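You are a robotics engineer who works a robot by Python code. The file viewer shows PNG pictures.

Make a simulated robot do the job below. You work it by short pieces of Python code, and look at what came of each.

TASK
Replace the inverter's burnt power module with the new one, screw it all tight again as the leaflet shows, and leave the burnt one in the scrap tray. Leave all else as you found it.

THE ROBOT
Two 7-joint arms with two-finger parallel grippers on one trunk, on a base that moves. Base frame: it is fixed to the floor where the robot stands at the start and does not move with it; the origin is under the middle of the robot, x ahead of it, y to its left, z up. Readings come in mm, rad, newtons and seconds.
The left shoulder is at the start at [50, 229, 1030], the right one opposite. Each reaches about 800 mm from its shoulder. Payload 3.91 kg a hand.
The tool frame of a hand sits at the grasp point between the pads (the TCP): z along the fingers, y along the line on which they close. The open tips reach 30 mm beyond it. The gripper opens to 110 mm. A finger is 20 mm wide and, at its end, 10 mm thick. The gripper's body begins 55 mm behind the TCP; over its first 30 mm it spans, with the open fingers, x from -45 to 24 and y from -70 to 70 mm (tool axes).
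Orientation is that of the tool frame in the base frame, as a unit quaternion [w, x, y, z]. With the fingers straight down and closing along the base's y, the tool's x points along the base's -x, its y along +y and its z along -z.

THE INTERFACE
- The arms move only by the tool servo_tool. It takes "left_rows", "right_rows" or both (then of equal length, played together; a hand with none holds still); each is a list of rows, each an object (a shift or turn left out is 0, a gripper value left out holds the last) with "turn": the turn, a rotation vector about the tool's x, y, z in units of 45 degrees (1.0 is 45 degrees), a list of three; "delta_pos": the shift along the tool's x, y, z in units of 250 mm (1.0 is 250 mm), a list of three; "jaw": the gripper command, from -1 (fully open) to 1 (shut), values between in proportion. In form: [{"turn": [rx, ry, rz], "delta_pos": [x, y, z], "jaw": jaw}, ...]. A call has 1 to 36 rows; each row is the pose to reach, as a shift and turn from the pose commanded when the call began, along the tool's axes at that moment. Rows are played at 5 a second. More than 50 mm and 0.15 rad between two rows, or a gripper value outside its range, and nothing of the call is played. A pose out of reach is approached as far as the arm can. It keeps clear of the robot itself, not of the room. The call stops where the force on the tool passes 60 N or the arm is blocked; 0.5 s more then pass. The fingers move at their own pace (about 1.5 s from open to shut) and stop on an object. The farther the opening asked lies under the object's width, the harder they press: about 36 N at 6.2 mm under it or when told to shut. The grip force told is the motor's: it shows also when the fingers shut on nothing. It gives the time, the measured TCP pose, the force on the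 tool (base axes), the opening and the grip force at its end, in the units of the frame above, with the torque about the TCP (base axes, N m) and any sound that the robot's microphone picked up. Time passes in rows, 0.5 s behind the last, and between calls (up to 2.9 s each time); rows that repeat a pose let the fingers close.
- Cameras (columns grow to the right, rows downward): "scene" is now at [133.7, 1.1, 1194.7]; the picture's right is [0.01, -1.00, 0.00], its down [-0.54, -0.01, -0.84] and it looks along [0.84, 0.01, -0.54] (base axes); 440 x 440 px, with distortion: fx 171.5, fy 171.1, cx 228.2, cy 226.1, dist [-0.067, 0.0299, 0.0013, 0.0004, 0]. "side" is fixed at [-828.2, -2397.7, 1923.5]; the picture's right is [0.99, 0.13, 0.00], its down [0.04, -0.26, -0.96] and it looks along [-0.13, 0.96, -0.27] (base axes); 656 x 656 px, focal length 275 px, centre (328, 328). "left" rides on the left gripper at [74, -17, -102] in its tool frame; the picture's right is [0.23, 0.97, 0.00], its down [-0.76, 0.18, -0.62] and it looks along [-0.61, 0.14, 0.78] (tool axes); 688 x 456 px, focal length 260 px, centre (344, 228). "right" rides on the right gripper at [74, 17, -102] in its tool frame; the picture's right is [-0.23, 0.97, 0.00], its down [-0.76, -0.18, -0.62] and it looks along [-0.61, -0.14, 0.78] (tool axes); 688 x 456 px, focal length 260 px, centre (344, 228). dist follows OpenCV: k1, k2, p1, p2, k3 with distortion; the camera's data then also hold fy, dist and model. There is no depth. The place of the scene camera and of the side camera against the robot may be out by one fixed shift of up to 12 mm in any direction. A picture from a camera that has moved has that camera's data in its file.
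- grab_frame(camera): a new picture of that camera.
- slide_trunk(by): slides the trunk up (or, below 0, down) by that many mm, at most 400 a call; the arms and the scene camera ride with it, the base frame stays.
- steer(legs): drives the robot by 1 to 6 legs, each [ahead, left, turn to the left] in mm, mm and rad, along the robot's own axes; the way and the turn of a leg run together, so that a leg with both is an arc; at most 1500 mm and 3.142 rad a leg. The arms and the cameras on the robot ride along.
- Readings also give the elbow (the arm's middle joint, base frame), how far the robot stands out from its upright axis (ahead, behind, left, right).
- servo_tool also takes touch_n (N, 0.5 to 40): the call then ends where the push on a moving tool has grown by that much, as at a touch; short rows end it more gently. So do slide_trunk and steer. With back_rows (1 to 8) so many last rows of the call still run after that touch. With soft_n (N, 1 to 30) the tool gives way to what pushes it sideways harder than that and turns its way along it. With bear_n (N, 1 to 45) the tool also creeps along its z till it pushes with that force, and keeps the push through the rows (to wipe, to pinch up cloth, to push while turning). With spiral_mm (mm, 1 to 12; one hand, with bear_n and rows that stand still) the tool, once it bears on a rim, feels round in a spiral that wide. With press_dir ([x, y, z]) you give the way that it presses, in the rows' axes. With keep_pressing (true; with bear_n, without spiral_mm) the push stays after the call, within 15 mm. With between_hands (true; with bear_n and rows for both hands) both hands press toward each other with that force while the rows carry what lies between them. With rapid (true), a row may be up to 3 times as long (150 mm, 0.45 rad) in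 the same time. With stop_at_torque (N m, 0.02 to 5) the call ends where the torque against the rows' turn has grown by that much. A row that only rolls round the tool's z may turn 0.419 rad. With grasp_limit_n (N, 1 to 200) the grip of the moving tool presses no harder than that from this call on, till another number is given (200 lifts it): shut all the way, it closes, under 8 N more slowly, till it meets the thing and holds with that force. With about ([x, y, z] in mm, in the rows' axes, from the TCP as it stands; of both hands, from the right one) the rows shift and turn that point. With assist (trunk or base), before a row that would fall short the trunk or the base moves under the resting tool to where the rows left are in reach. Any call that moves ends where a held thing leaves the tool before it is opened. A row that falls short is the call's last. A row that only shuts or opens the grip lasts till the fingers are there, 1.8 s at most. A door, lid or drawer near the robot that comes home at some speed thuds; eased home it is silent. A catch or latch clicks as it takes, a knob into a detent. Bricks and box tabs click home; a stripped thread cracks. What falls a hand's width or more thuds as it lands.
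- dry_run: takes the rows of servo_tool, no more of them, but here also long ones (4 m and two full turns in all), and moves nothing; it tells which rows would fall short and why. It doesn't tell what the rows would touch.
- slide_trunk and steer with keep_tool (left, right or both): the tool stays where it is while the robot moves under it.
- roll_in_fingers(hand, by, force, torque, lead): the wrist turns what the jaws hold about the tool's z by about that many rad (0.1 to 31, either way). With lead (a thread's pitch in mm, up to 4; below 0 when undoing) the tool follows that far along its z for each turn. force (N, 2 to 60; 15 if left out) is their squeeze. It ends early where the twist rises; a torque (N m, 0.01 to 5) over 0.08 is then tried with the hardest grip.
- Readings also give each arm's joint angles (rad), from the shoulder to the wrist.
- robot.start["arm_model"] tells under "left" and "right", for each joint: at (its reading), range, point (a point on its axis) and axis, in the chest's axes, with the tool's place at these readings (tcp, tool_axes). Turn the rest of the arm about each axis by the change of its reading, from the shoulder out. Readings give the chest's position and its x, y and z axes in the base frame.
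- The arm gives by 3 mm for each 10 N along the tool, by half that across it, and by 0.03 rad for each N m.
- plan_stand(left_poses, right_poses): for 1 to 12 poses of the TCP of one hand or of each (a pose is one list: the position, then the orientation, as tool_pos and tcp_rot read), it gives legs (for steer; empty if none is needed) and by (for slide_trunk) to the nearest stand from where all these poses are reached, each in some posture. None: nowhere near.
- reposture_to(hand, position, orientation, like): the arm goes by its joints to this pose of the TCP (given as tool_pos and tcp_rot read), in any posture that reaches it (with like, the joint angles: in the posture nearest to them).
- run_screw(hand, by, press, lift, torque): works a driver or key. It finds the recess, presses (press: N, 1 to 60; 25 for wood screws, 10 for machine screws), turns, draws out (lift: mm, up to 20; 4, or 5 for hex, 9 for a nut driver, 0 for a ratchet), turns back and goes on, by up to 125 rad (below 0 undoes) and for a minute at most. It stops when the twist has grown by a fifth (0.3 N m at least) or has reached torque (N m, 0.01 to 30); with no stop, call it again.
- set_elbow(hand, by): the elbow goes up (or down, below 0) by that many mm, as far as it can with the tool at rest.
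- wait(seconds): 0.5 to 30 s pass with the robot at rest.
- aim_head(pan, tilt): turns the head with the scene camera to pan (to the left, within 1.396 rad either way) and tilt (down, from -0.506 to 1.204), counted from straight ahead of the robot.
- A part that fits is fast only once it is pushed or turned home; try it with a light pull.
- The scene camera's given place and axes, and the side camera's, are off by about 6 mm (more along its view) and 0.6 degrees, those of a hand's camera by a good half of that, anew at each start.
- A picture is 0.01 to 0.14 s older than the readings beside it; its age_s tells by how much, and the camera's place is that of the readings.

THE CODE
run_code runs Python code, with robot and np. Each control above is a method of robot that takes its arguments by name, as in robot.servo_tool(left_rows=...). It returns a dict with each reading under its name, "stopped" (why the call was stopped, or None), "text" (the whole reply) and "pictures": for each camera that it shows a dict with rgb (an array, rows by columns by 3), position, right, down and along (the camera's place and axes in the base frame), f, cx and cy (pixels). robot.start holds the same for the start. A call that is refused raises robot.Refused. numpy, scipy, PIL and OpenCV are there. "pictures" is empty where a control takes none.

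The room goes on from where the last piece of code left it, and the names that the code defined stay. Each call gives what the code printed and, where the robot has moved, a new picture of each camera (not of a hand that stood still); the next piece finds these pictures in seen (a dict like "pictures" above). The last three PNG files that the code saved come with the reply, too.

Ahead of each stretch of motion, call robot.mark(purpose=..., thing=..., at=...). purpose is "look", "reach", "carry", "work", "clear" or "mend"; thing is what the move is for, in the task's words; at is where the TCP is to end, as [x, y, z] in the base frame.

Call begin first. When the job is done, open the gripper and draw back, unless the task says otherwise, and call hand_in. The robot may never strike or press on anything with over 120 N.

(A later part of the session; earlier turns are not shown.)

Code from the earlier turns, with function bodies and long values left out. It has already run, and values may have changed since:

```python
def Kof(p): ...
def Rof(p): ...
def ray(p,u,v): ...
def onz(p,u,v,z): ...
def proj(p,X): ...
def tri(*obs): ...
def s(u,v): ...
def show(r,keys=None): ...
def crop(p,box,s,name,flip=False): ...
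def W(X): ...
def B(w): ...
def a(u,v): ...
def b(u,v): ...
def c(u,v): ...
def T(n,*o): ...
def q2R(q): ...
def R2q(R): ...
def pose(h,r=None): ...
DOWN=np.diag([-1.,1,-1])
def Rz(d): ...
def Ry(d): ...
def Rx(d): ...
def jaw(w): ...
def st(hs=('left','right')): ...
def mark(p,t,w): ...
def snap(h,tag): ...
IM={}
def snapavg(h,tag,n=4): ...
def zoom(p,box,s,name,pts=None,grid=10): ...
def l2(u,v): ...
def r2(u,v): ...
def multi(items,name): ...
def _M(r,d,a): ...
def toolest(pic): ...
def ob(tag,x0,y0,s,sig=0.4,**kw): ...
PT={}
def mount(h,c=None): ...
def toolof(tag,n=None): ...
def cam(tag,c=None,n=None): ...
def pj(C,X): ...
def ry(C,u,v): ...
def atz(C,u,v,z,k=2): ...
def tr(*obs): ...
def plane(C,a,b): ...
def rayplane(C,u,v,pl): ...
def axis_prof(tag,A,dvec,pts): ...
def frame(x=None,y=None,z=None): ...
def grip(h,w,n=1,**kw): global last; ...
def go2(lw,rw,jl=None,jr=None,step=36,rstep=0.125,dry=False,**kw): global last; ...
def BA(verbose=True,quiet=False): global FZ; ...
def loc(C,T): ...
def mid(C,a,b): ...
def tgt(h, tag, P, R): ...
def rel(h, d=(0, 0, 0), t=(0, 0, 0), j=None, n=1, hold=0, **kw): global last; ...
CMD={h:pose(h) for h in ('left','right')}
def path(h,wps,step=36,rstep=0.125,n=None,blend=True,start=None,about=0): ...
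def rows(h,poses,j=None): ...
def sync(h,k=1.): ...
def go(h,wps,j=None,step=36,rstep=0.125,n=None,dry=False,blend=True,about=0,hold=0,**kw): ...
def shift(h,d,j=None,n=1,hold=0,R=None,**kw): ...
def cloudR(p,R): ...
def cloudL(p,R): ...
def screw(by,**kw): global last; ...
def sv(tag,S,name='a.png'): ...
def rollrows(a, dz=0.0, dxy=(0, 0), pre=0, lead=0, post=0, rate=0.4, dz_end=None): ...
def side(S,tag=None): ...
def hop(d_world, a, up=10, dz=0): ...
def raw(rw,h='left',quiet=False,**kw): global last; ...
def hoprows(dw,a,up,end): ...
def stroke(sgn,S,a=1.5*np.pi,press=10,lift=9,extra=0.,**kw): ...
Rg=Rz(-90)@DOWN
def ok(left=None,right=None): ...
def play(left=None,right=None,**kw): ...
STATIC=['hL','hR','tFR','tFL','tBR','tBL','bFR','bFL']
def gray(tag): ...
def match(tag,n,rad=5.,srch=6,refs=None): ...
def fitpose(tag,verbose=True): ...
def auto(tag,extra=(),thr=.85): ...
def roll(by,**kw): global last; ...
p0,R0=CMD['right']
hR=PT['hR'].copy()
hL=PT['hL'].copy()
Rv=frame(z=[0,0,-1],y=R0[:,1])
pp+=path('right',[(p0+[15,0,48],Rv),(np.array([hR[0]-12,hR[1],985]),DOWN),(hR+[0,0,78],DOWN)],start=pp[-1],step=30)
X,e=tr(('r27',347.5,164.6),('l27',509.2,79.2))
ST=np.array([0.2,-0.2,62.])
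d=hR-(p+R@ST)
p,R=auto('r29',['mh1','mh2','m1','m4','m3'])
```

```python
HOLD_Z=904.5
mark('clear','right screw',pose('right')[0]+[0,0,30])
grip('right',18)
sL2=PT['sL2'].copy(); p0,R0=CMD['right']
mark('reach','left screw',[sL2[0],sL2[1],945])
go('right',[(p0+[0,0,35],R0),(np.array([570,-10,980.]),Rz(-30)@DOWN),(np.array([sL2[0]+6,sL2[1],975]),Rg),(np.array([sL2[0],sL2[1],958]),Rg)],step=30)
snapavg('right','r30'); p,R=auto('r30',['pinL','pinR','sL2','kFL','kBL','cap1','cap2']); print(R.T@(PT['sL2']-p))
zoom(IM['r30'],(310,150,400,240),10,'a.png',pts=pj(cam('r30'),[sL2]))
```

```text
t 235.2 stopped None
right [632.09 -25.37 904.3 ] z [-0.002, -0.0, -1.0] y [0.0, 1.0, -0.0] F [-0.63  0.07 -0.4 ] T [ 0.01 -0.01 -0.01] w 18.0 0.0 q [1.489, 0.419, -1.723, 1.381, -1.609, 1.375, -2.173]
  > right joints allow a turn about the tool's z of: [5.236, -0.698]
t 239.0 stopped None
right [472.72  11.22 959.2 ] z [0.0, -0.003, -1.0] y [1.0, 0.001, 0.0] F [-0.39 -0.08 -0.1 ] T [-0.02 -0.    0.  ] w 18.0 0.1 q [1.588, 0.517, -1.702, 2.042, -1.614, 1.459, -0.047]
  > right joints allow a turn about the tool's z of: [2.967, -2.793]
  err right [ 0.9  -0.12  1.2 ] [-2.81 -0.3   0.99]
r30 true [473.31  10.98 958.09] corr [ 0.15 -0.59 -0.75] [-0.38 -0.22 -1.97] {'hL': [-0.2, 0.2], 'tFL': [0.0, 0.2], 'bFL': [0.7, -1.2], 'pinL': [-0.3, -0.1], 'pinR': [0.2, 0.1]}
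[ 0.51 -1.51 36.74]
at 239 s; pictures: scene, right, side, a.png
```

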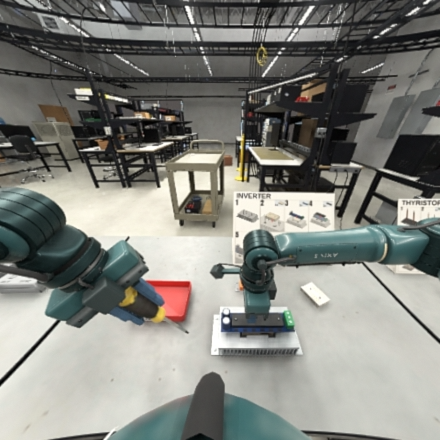

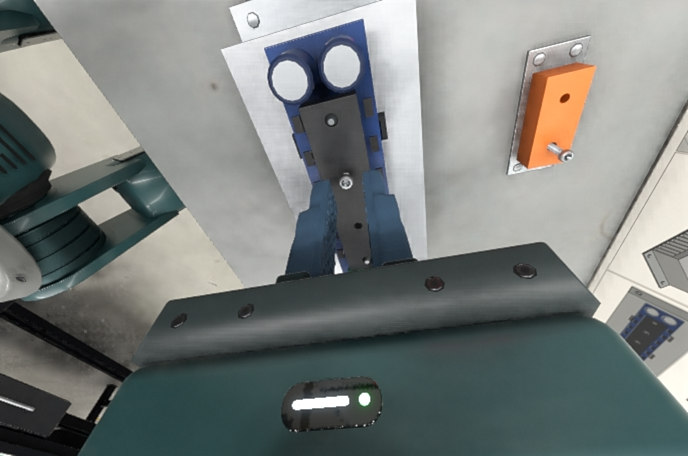

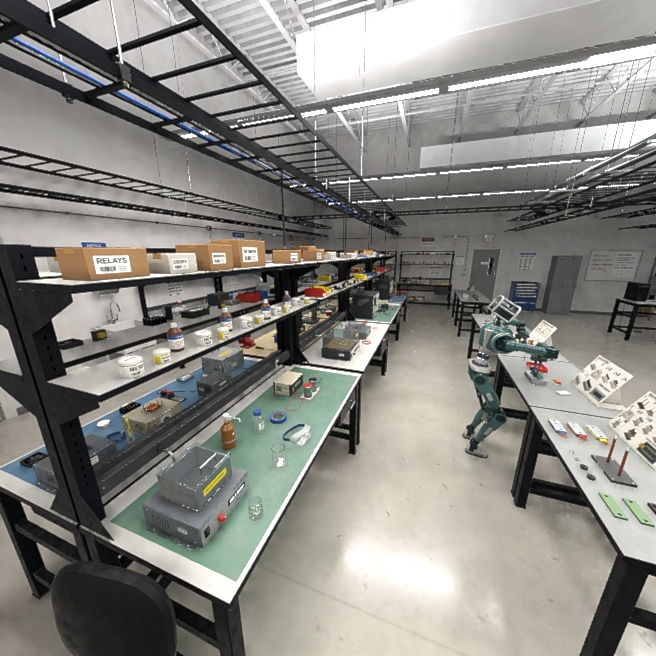

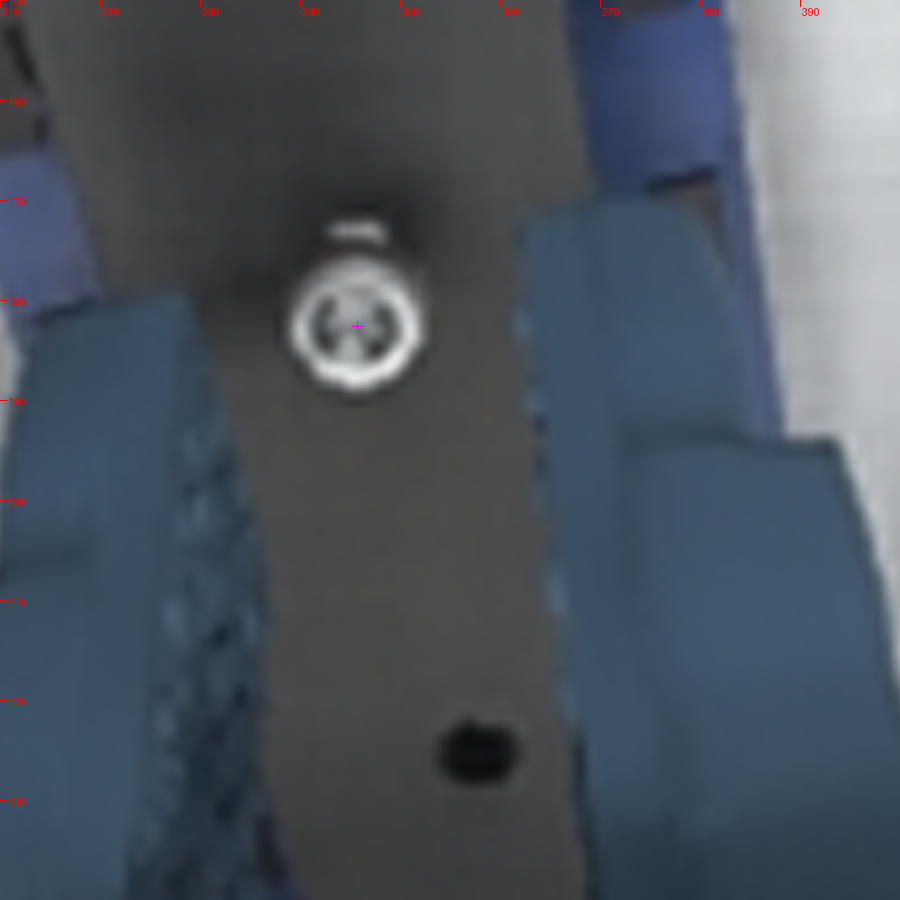

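```python
d=sL2-(p+R@[0,0,23.8]); print(d)
shift('right',d,n=3,j=15)
snapavg('right','r31'); p,R=auto('r31',['pinL','pinR','sL2','kFL','kBL','cap1','cap2']); o=R.T@(PT['sL2']-p); print(o)
if np.hypot(o[0],o[1])<1.0 and 22.5<o[2]<25.5:
    mark('work','left screw',pose('right')[0]+[0,0,5])
    roll(-20,force=15,lead=-0.7)
    snapavg('right','r32'); p,R=auto('r32',['pinL','pinR','kFL','kBL','g1','g2','g3','cap1','cap2']); print(R.T@(PT['sL2']-p))
    zoom(IM['r32'],(320,160,380,220),10,'a.png',pts=pj(mount('right'),[[0,0,24.3]]))
```

```text
[ -1.5    0.46 -12.94]
t 240.0 stopped None
right [470.82  11.02 943.9 ] z [0.0, -0.003, -1.0] y [1.0, 0.001, 0.0] F [0.56 0.73 0.1 ] T [-0.03 -0.03 -0.02] w 15.2 0.1 q [1.564, 0.515, -1.721, 2.042, -1.648, 1.44, -0.04]
  > right joints allow a turn about the tool's z of: [2.967, -2.967]
  err right [ 0.51 -0.78 -1.16] [-2.81 -0.3   0.99]
r31 true [470.98  11.05 944.98] corr [ 0.09 -0.35 -0.06] [-0.2   0.21 -0.43] {'hL': [-0.0, 0.1], 'tFL': [-0.1, 0.1], 'pinL': [0.1, -0.1]}
[ 0.36  0.83 23.63]
t 259.1 stopped it has come off its thread and is still held
right [471.39  12.67 950.5 ] z [-0.001, 0.002, -1.0] y [-0.869, 0.495, 0.002] F [ 0.03 -0.61  0.4 ] T [-0.03 -0.01 -0.04] w 7.4 24.9 q [1.531, 0.518, -1.667, 2.042, -1.655, 1.482, -2.667]
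  > fingers rolled: -5.76
  > strokes: 3
  > stopped: it has come off its thread and is still held
r32 true [470.96  10.83 950.59] corr [-0.37 -1.83  0.48] [-0.42 -0.13 -1.05] {'hL': [0.5, 0.1], 'tFL': [-0.2, 0.2], 'tBR': [-0.3, -0.3], 'pinR': [0.2, 0.0], 'g2': [-0.0, -0.1], 'g3': [-0.0, 0.1]}
[-0.85 -0.54 29.24]
at 259 s; pictures: scene, right, side, a.png
```

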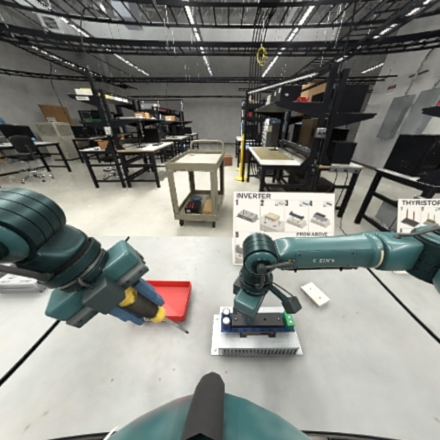

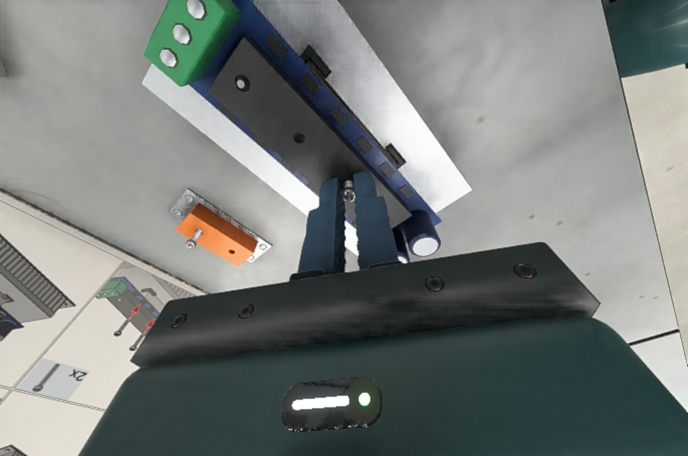

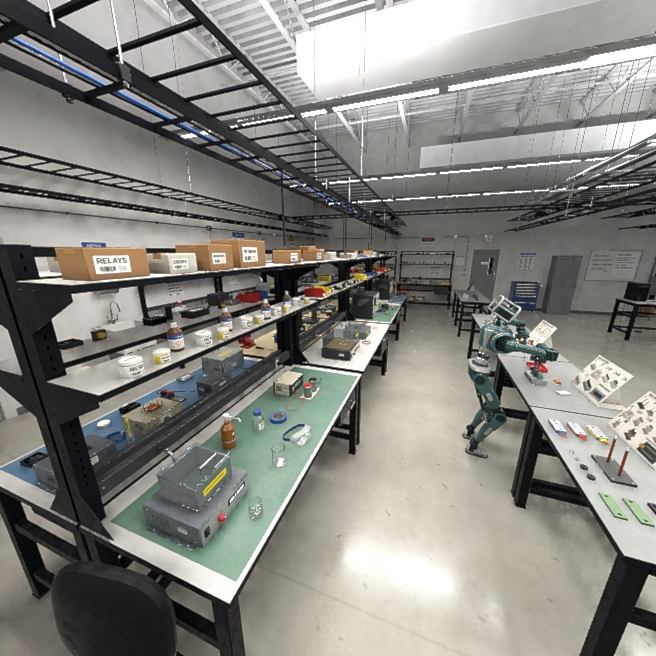

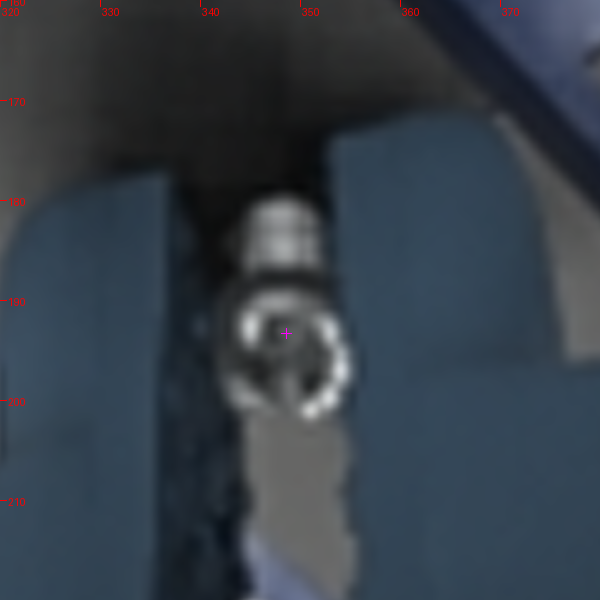

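```python
p0,R0=CMD['right']
mark('carry','left screw',hL+[0,0,43])
Rv=frame(z=[0,0,-1],y=R0[:,1])
pp=path('right',[(p0+[0,0,38],R0)],n=6,blend=False)
pp+=path('right',[(p0+[15,0,48],Rv),(np.array([hL[0]-12,hL[1],985]),DOWN),(hL+[0,0,72],DOWN)],start=pp[-1],step=30)
play(right=pp)
MOD=['mh1','mh2','m1','m4','m3']
STATIC.remove('hR')
snapavg('right','r33');snapavg('left','l33'); p,R=auto('r33',MOD); auto('l33',['pinL','pinR','cap1','cap2','g1','g2','g3','mh1','mh2'])
ST=np.array([-0.9,-0.2,62.3])
multi([(IM['r33'],(310,130,390,210),9,pj(mount('right'),[ST])),(IM['l33'],(470,20,550,100),9,pj(cam('l33'),[p+R@ST]))],'a.png')
```

```text
t 263.4 stopped None
right [631.51   8.67 933.5 ] z [0.0, -0.002, -1.0] y [0.0, 1.0, -0.002] F [ 0.18 -0.37 -0.1 ] T [0.02 0.01 0.  ] w 7.4 25.5 q [1.491, 0.34, -1.637, 1.351, -1.625, 1.464, -2.126]
  > right joints allow a turn about the tool's z of: [5.061, -0.873]
  err right [ 0.04 -0.39  0.2 ] [-1.99 -0.21 -0.48]
r33 true [630.57   8.11 933.02] corr [-1.07 -0.87  0.43] [-0.27  0.27 -1.14] {'hL': [0.0, 0.1], 'mh2': [0.0, 0.1], 'm4': [-0.4, -0.2], 'm3': [0.0, -0.1]}
l33 true [ 400.17  218.04 1089.15] corr [ 1.14  0.58 -0.14] [-0.5  -1.21  0.7 ] {'hL': [0.1, -0.0], 'tFR': [0.1, -0.1], 'tFL': [0.1, 0.0], 'tBR': [0.2, -0.0], 'tBL': [0.1, -0.2], 'pinL': [-0.3, -0.2], 'pinR': [0.2, -0.0], 'cap1': [-0.1, -0.2], 'cap2': [-0.4, 0.1], 'g1': [0.0, -0.1], 'g2': [-0.0, -0.1], 'g3': [-0.0, -0.0], 'mh1': [0.2, 0.3], 'mh2': [-0.1, 0.4]}
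at 263 s; pictures: scene, right, side, a.png
```

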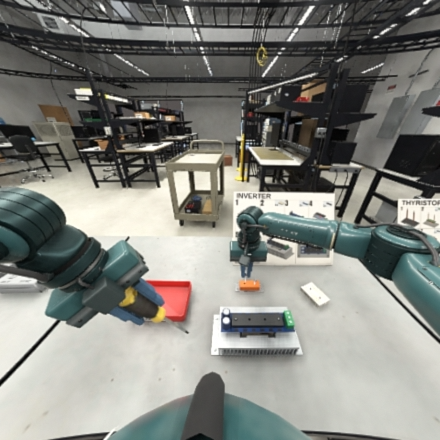

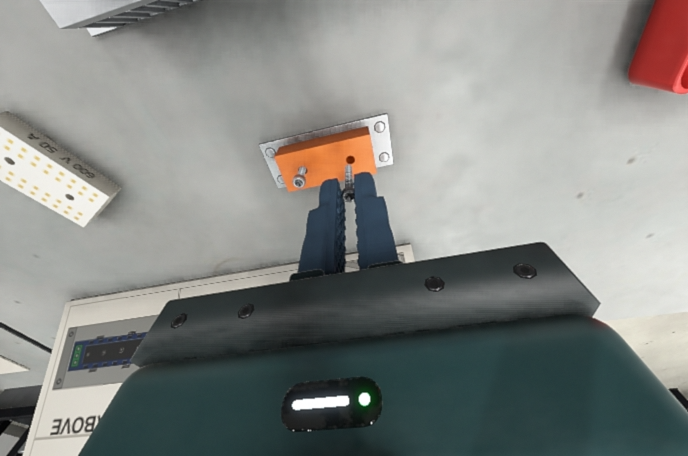

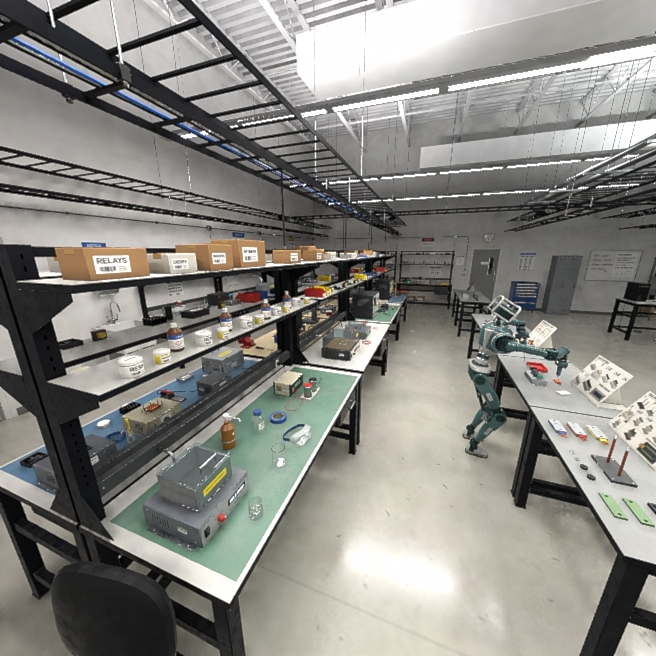

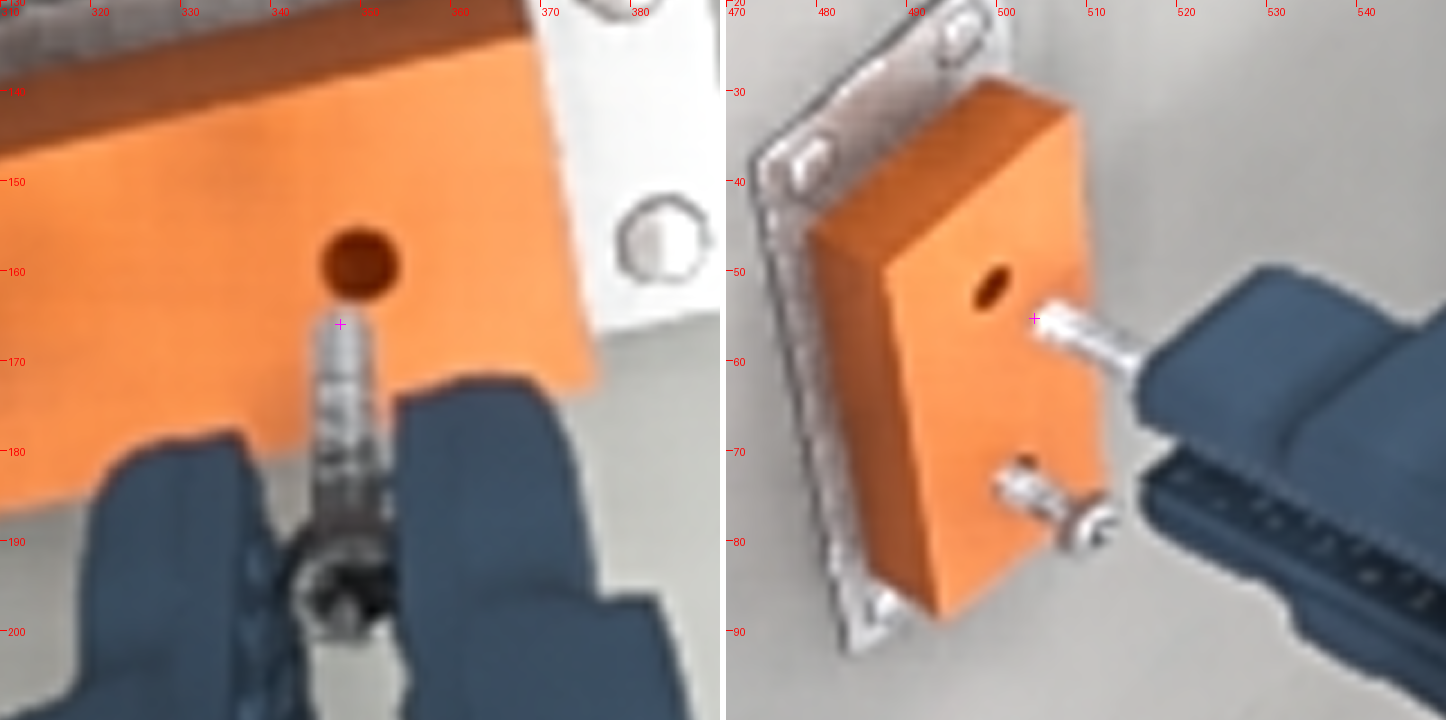

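```python
X,e=tr(('r33',347.6,166.4),('l33',505.2,55.3)); ST=R.T@(X-p); print(X,e,ST); d=hL-X; print(d)
shift('right',[d[0],d[1],d[2]+2.5],n=2)
snapavg('right','r34'); p,R=auto('r34',MOD); d=hL-(p+R@ST); print(d)
multi([(IM['r34'],(320,135,380,205),10,pj(mount('right'),[ST]))],'a.png')
if np.hypot(d[0],d[1])<0.6:
    shift('right',[0,0,-24],n=9,touch_n=3)
    snapavg('right','r35'); p,R=auto('r35',MOD); print(hL-(p+R@ST))
```

```text
[631.67   7.74 871.51] [0.39, 0.39] [-1.15 -0.27 61.51]
[ -0.2    1.33 -10.21]
t 264.2 stopped None
right [631.2    9.63 925.5 ] z [0.0, -0.002, -1.0] y [0.0, 1.0, -0.002] F [ 0.01 -0.51 -0.8 ] T [ 0.02 -0.02  0.  ] w 7.4 25.5 q [1.478, 0.335, -1.644, 1.347, -1.635, 1.452, -2.124]
  > right joints allow a turn about the tool's z of: [5.061, -0.873]
  err right [-0.07 -0.76 -0.09] [-1.99 -0.21 -0.48]
r34 true [631.26   8.3  925.1 ] corr [ 0.1  -1.3  -0.61] [-0.38 -0.14 -4.18] {'tBR': [0.2, 0.3], 'mh2': [-0.3, -0.3], 'm4': [-0.2, -0.4], 'm3': [-0.0, 0.1]}
[-0.94  1.18 -2.29]
at 264 s; pictures: scene, right, side, a.png
```

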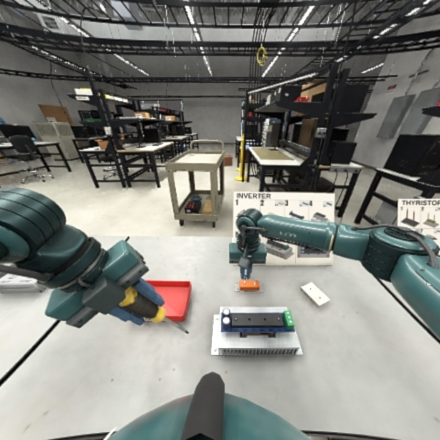

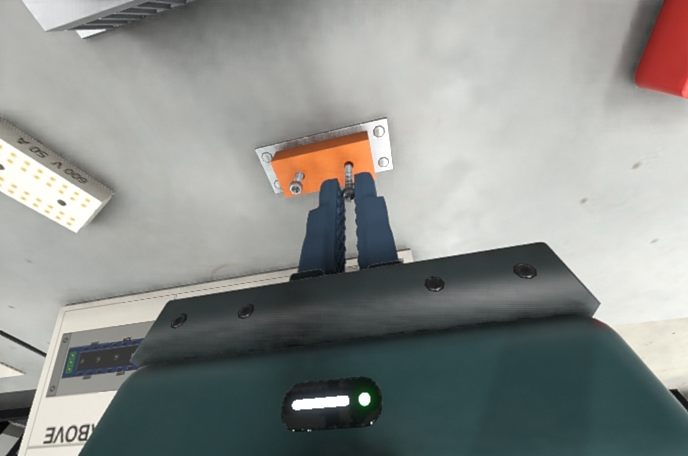

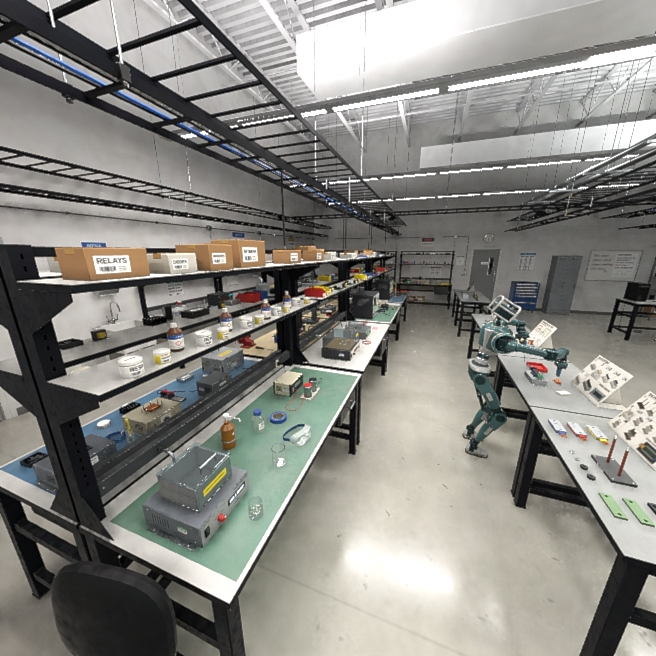

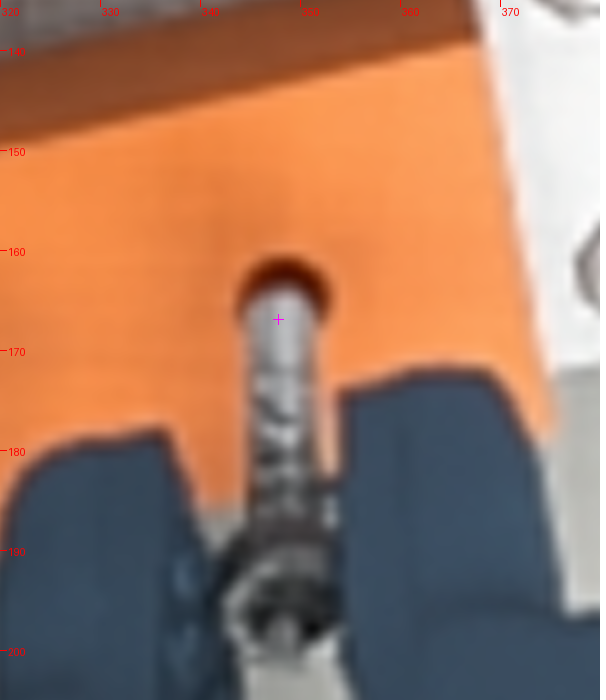

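```python
shift('right',[0,0.2,-24],n=9,touch_n=3)
snapavg('right','r35');snapavg('left','l35')
multi([(IM['r35'],(320,135,380,205),10,pj(mount('right'),[ST])),(IM['l35'],(480,30,540,90),10,None)],'a.png')
```

```text
t 266.6 stopped stopped in row 9 (right hand): the force on the tool changed by as much as was asked; the commanded pose now lies on the row's line, as far along as the tool got
right [631.67  11.27 905.7 ] z [0.0, -0.002, -1.0] y [0.0, 1.0, -0.002] F [-0.81  0.44  0.7 ] T [0.01 0.01 0.02] w 7.4 25.9 q [1.443, 0.323, -1.66, 1.323, -1.658, 1.419, -2.131]
  > right joints allow a turn about the tool's z of: [5.061, -0.873]
  > stopped in row 9 (right hand): the force on the tool changed by as much as was asked; the commanded pose now lies on the row's line, as far along as the tool got
  err right [0.4  0.67 4.11] [-1.99 -0.21 -0.48]
at 267 s; pictures: scene, right, side, a.png
```

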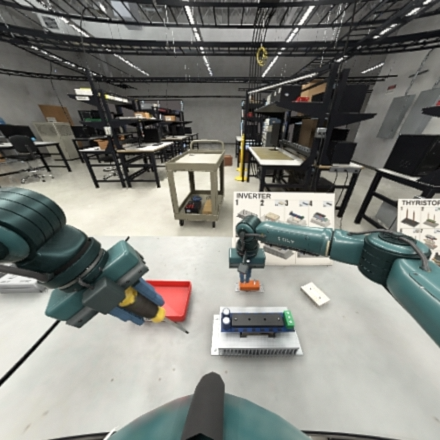

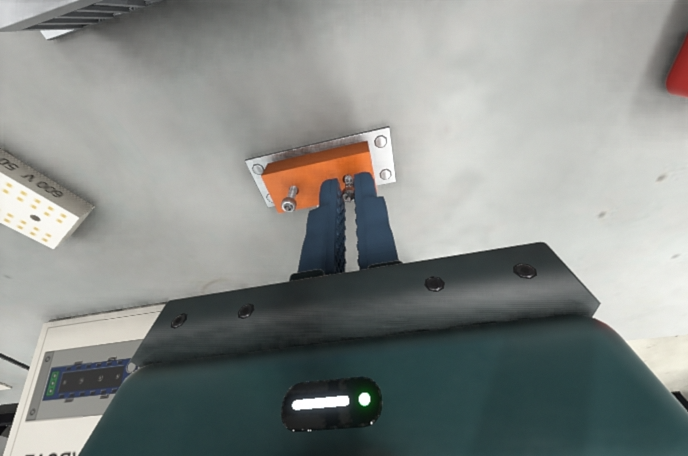

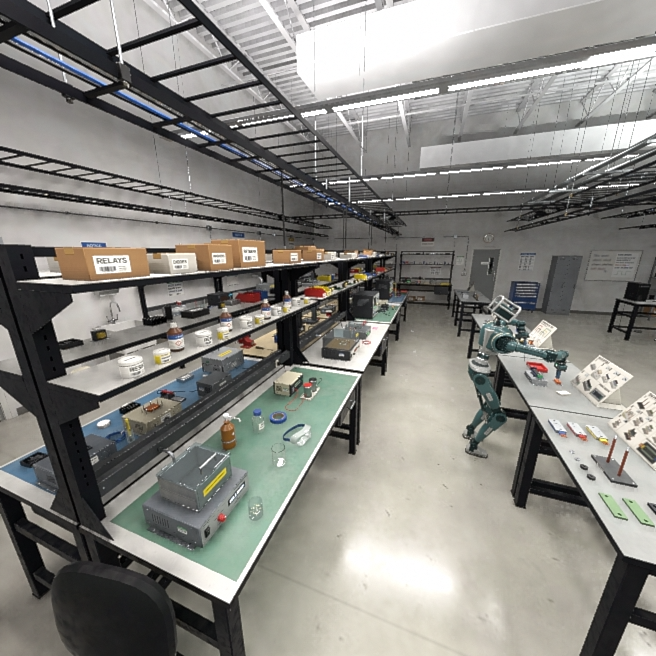

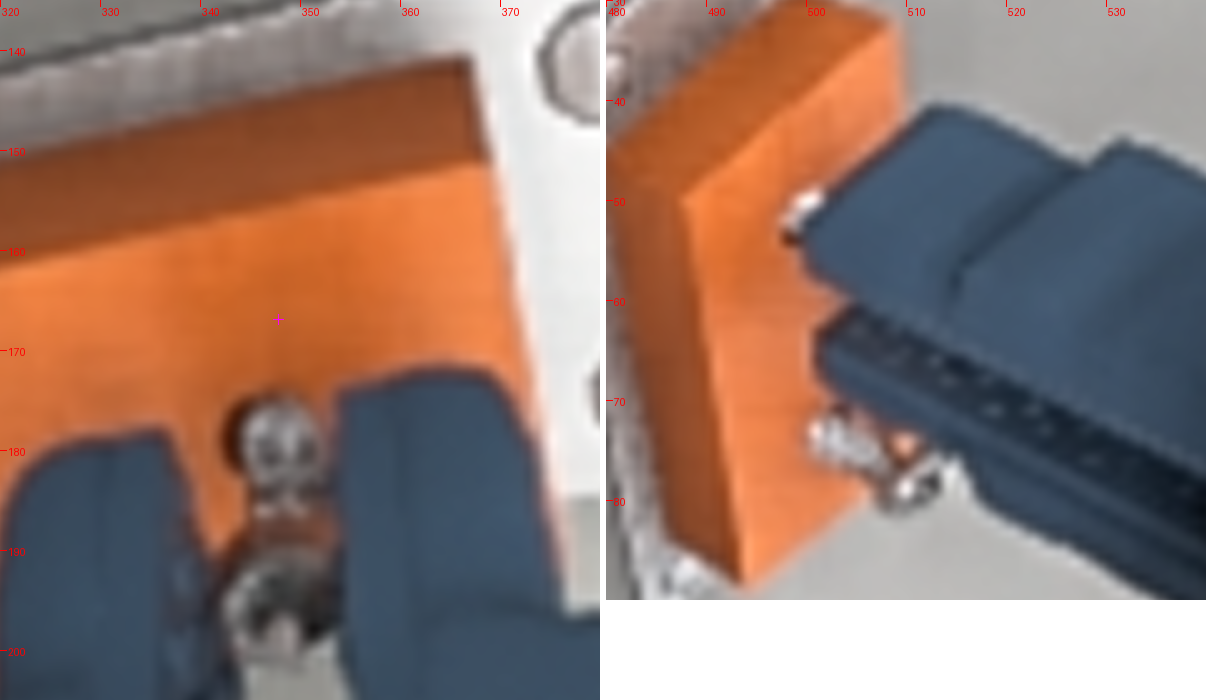

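```python
STATIC.remove('hL')
mark('clear','left screw',pose('right')[0]+[0,0,30])
grip('right',16)
p0,R0=CMD['right']; CEN=(PT['pinL']+PT['pinR'])/2; print(CEN,PT['pinL']-PT['pinR'])
mark('reach','pressure plate',[CEN[0],CEN[1],934.5])
pp=path('right',[(p0+[0,0,35],R0),(np.array([570,0,975.]),Rz(-30)@DOWN),(np.array([CEN[0]+6,CEN[1],972]),Rg),(np.array([CEN[0],CEN[1],956]),Rg)],step=30)
play(right=pp,jr=[16,16,16,46])
snapavg('right','r36'); p,R=auto('r36',['pinL','pinR','kFL','kBL','cap1','cap2','pFL','pBL']); print(R.T@(CEN-p))
zoom(IM['r36'],(220,0,620,270),3.5,'a.png',grid=20,pts=pj(cam('r36'),[PT[n] for n in PT]))
```

```text
t 267.2 stopped None
right [631.65  11.36 905.6 ] z [0.0, -0.002, -1.0] y [0.0, 1.0, -0.002] F [ 0.38  0.59 -0.6 ] T [-0.01  0.04 -0.02] w 16.0 0.1 q [1.443, 0.323, -1.66, 1.321, -1.658, 1.419, -2.131]
  > right joints allow a turn about the tool's z of: [5.061, -0.873]
[471.69  -8.69 916.92] [  0.13 111.96   0.02]
t 271.5 stopped None
right [471.71 -10.68 954.3 ] z [-0.003, 0.003, -1.0] y [1.0, -0.001, -0.003] F [-0.31 -0.48 -0.8 ] T [-0.01 -0.   -0.01] w 46.0 0.0 q [1.497, 0.599, -1.625, 2.08, -1.665, 1.517, -0.087]
  > right joints allow a turn about the tool's z of: [3.142, -2.793]
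  err right [ 0.02 -1.99 -1.7 ] [ 2.51  3.11 -0.57]
r36 true [471.69  -9.76 954.95] corr [0.21 0.01 0.7 ] [-0.05 -0.03  0.58] {'tFR': [0.0, -0.0], 'pinL': [0.3, 0.6], 'pinR': [0.1, 0.2], 'kBL': [-0.4, -1.0]}
[ 0.99  0.11 38.03]
at 271 s; pictures: scene, right, side, a.png
```

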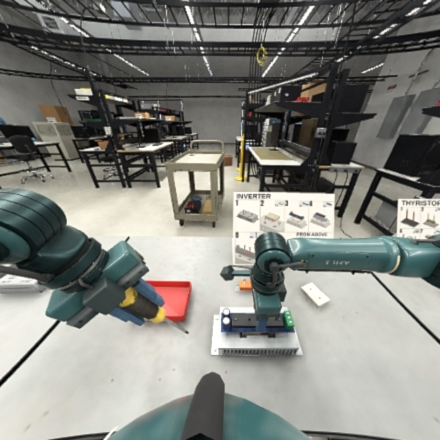

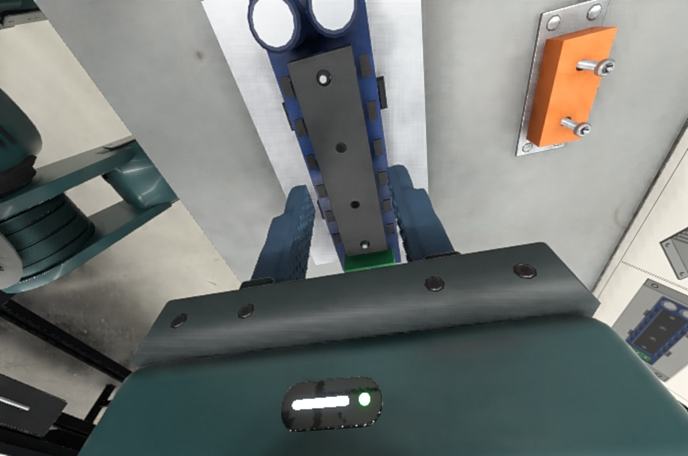

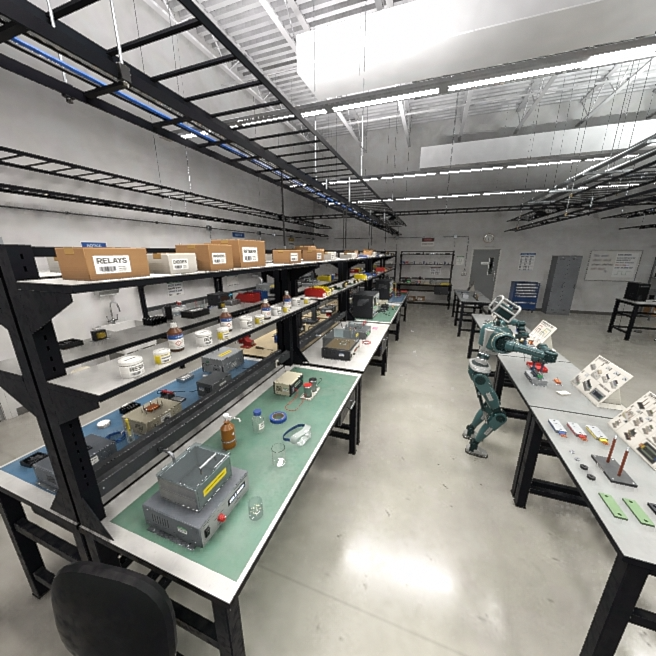

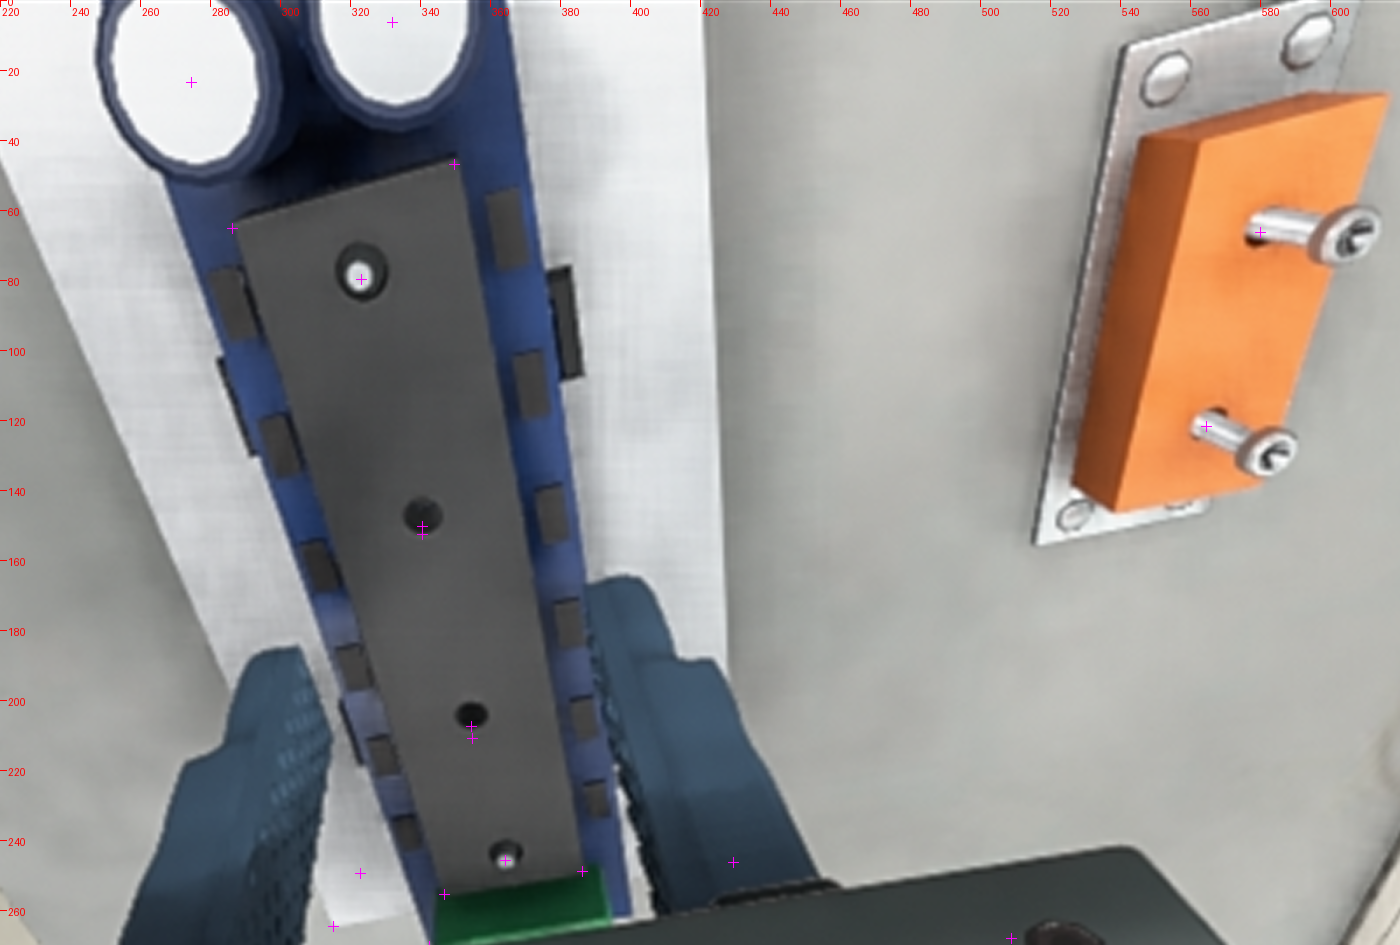

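```python
d=np.array([CEN[0],CEN[1],934.8])-p; print(d)
pp=path('right',[(CMD['right'][0]+d,Rg)],n=3); pp+=[pp[-1]]
play(right=pp,jr=[46,46,46,0],grasp_limit_n=25)
snapavg('right','r37'); p,R=auto('r37',['pinL','pinR','cap1','cap2']); print(R.T@(CEN-p))
zoom(IM['r37'],(220,0,460,280),4,'a.png',grid=20,pts=pj(cam('r37'),[PT[n] for n in PT]))
```

```text
[  0.01   1.07 -20.15]
t 273.4 stopped None
right [471.44  -8.49 934.4 ] z [-0.002, 0.001, -1.0] y [1.0, 0.002, -0.002] F [-0.26 -0.67  0.5 ] T [ 0.01 -0.01  0.04] w 31.5 22.6 q [1.461, 0.588, -1.653, 2.07, -1.721, 1.489, -0.084]
  > right joints allow a turn about the tool's z of: [3.142, -2.793]
  err right [-0.26 -0.87 -1.45] [1.26 1.56 2.25]
r37 true [471.36  -7.98 934.78] corr [-0.14  0.7   0.74] [-0.24  0.01 -0.43] {'pinL': [0.1, -0.2], 'pinR': [-0.2, 0.3]}
[-0.74  0.34 17.86]
at 273 s; pictures: scene, right, side, a.png
```

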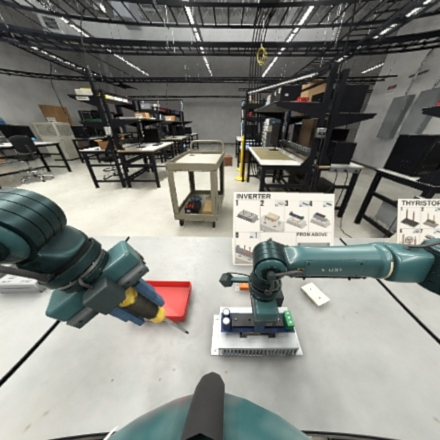

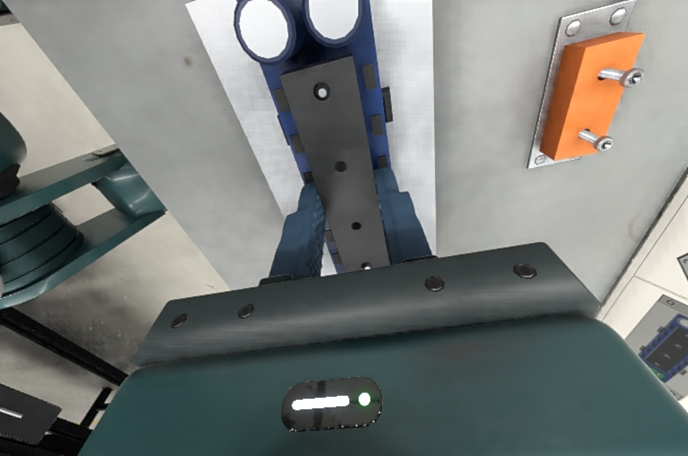

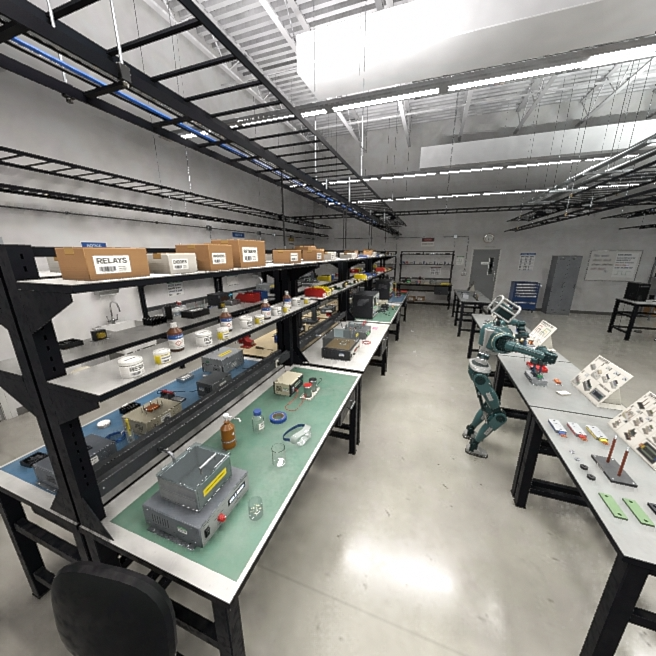

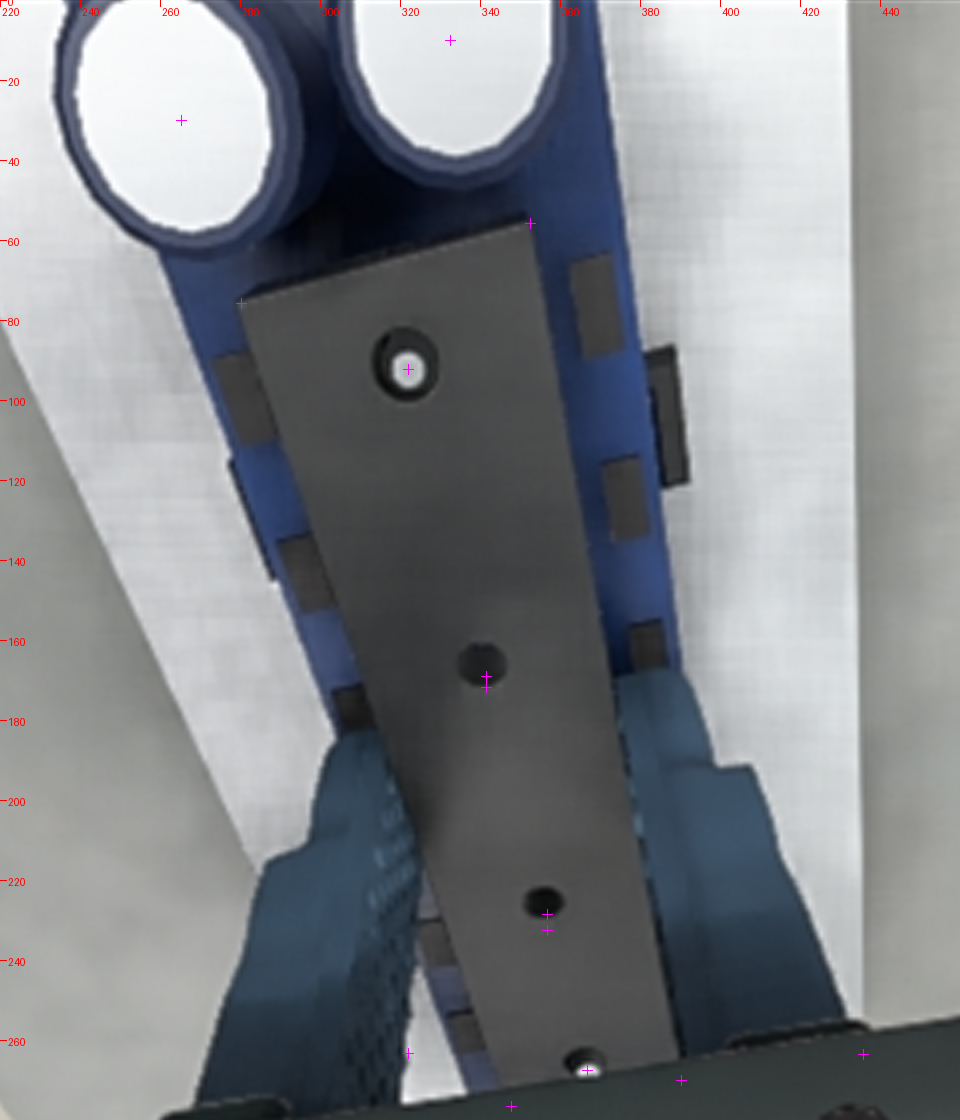

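```python
p0,R0=CMD['right']; PLATE_AT=np.array([482,-255,872.6])
mark('carry','pressure plate',PLATE_AT)
pp=path('right',[(p0+[0,0,22],R0)],n=5,blend=False)[:-1]
pp+=path('right',[(p0+[0,0,48],R0),(np.array([480,-225,975.]),R0),(PLATE_AT+[0,0,50],R0),(PLATE_AT+[0,0,7],R0)],start=pp[-1],step=32)
play(right=pp)
shift('right',[0,0,-11],n=4,touch_n=3)
snapavg('right','r38')
```

```text
t 277.2 stopped None
right [ 480.86 -256.15  877.2 ] z [-0.002, 0.001, -1.0] y [1.0, 0.002, -0.002] F [-0.18  0.37 -0.4 ] T [-0.01 -0.03 -0.03] w 31.5 22.3 q [1.368, 1.29, -1.728, 2.025, -1.78, 1.281, -0.805]
  > right joints allow a turn about the tool's z of: [3.84, -2.094]
  err right [-1.14 -1.15 -2.4 ] [1.26 1.56 2.25]
t 278.5 stopped stopped in row 4 (right hand): the force on the tool changed by as much as was asked; the commanded pose now lies on the row's line, as far along as the tool got
right [ 481.23 -255.46  871.2 ] z [0.0, 0.0, -1.0] y [1.0, 0.002, 0.0] F [-1.13 -0.45  1.1 ] T [-0.08 -0.02 -0.05] w 31.5 22.3 q [1.356, 1.281, -1.731, 2.016, -1.791, 1.269, -0.801]
  > right joints allow a turn about the tool's z of: [3.84, -2.094]
  > stopped in row 4 (right hand): the force on the tool changed by as much as was asked; the commanded pose now lies on the row's line, as far along as the tool got
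  err right [-0.77 -0.46  2.6 ] [0.   0.   2.25]
at 279 s; pictures: scene, right, side
```

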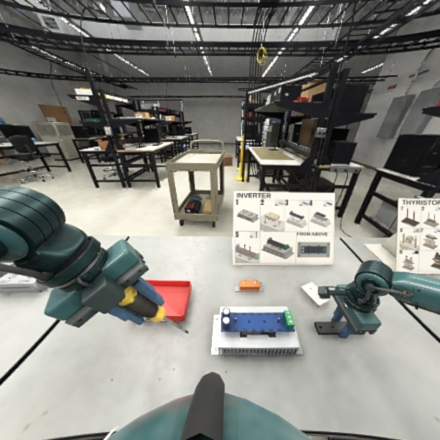

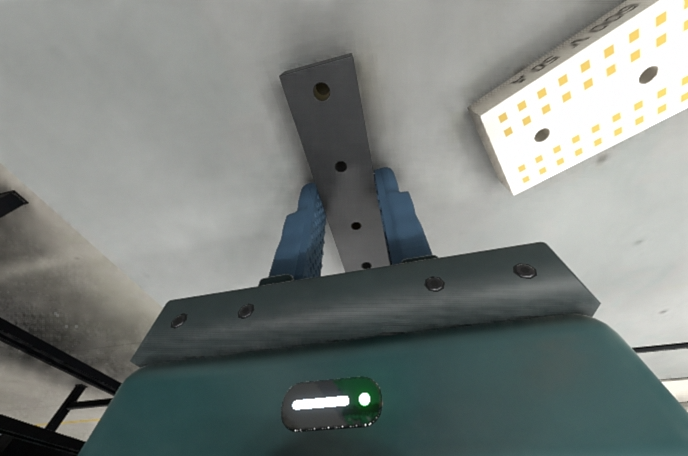

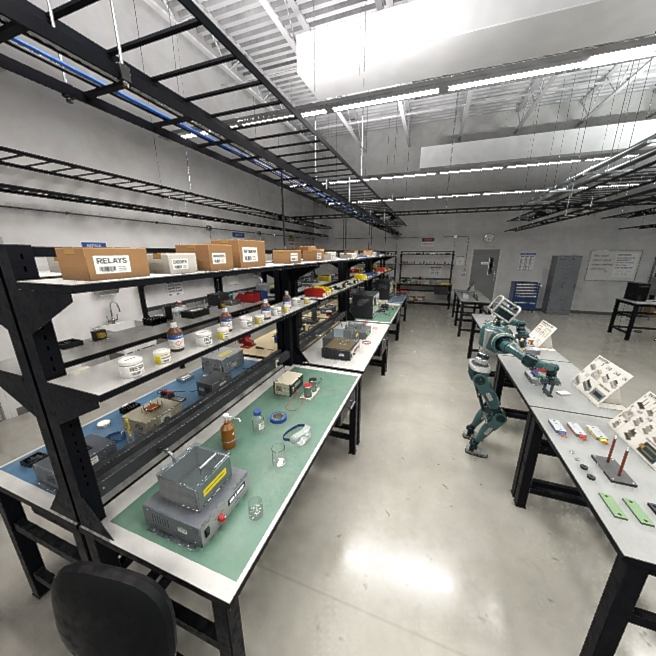

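```python
for u,v in [(165,262),(250,490),(335,735),(601,10),(640,330),(681,660)]: print(atz('r37',220+u/4,v/4,902))
print('bracket',atz('r37',220+675/4,345/4,888),atz('r37',220+689/4,482/4,888),atz('r37',220+229/4,460/4,888))
print(np.linalg.norm(PT['m1']-PT['m2']),np.linalg.norm(PT['m3']-PT['m4']),np.linalg.norm(PT['m1']-PT['m4']),np.linalg.norm(PT['m2']-PT['m3']))
snapavg('left','l38')
zoom(IM['l38'],(365,85,465,205),9,'a.png')
zoom(IM['l1'],(120,115,230,175),10,'b.png')
zoom(IM['r26'],(250,50,500,240),5,'c.png',grid=20)
```

```text
[446.07  61.64 902.  ]
[446.26  35.88 902.  ]
[445.61  -0.38 902.  ]
[497.9   71.86 902.  ]
[497.69  42.64 902.  ]
[497.49  -0.03 902.  ]
bracket [503.05  37.28 888.  ] [502.88  19.64 888.  ] [440.85  37.05 888.  ]
52.012708300613006 51.86272837404033 79.573887283552 79.87624639504887
at 279 s; pictures: a.png, b.png, c.png
```

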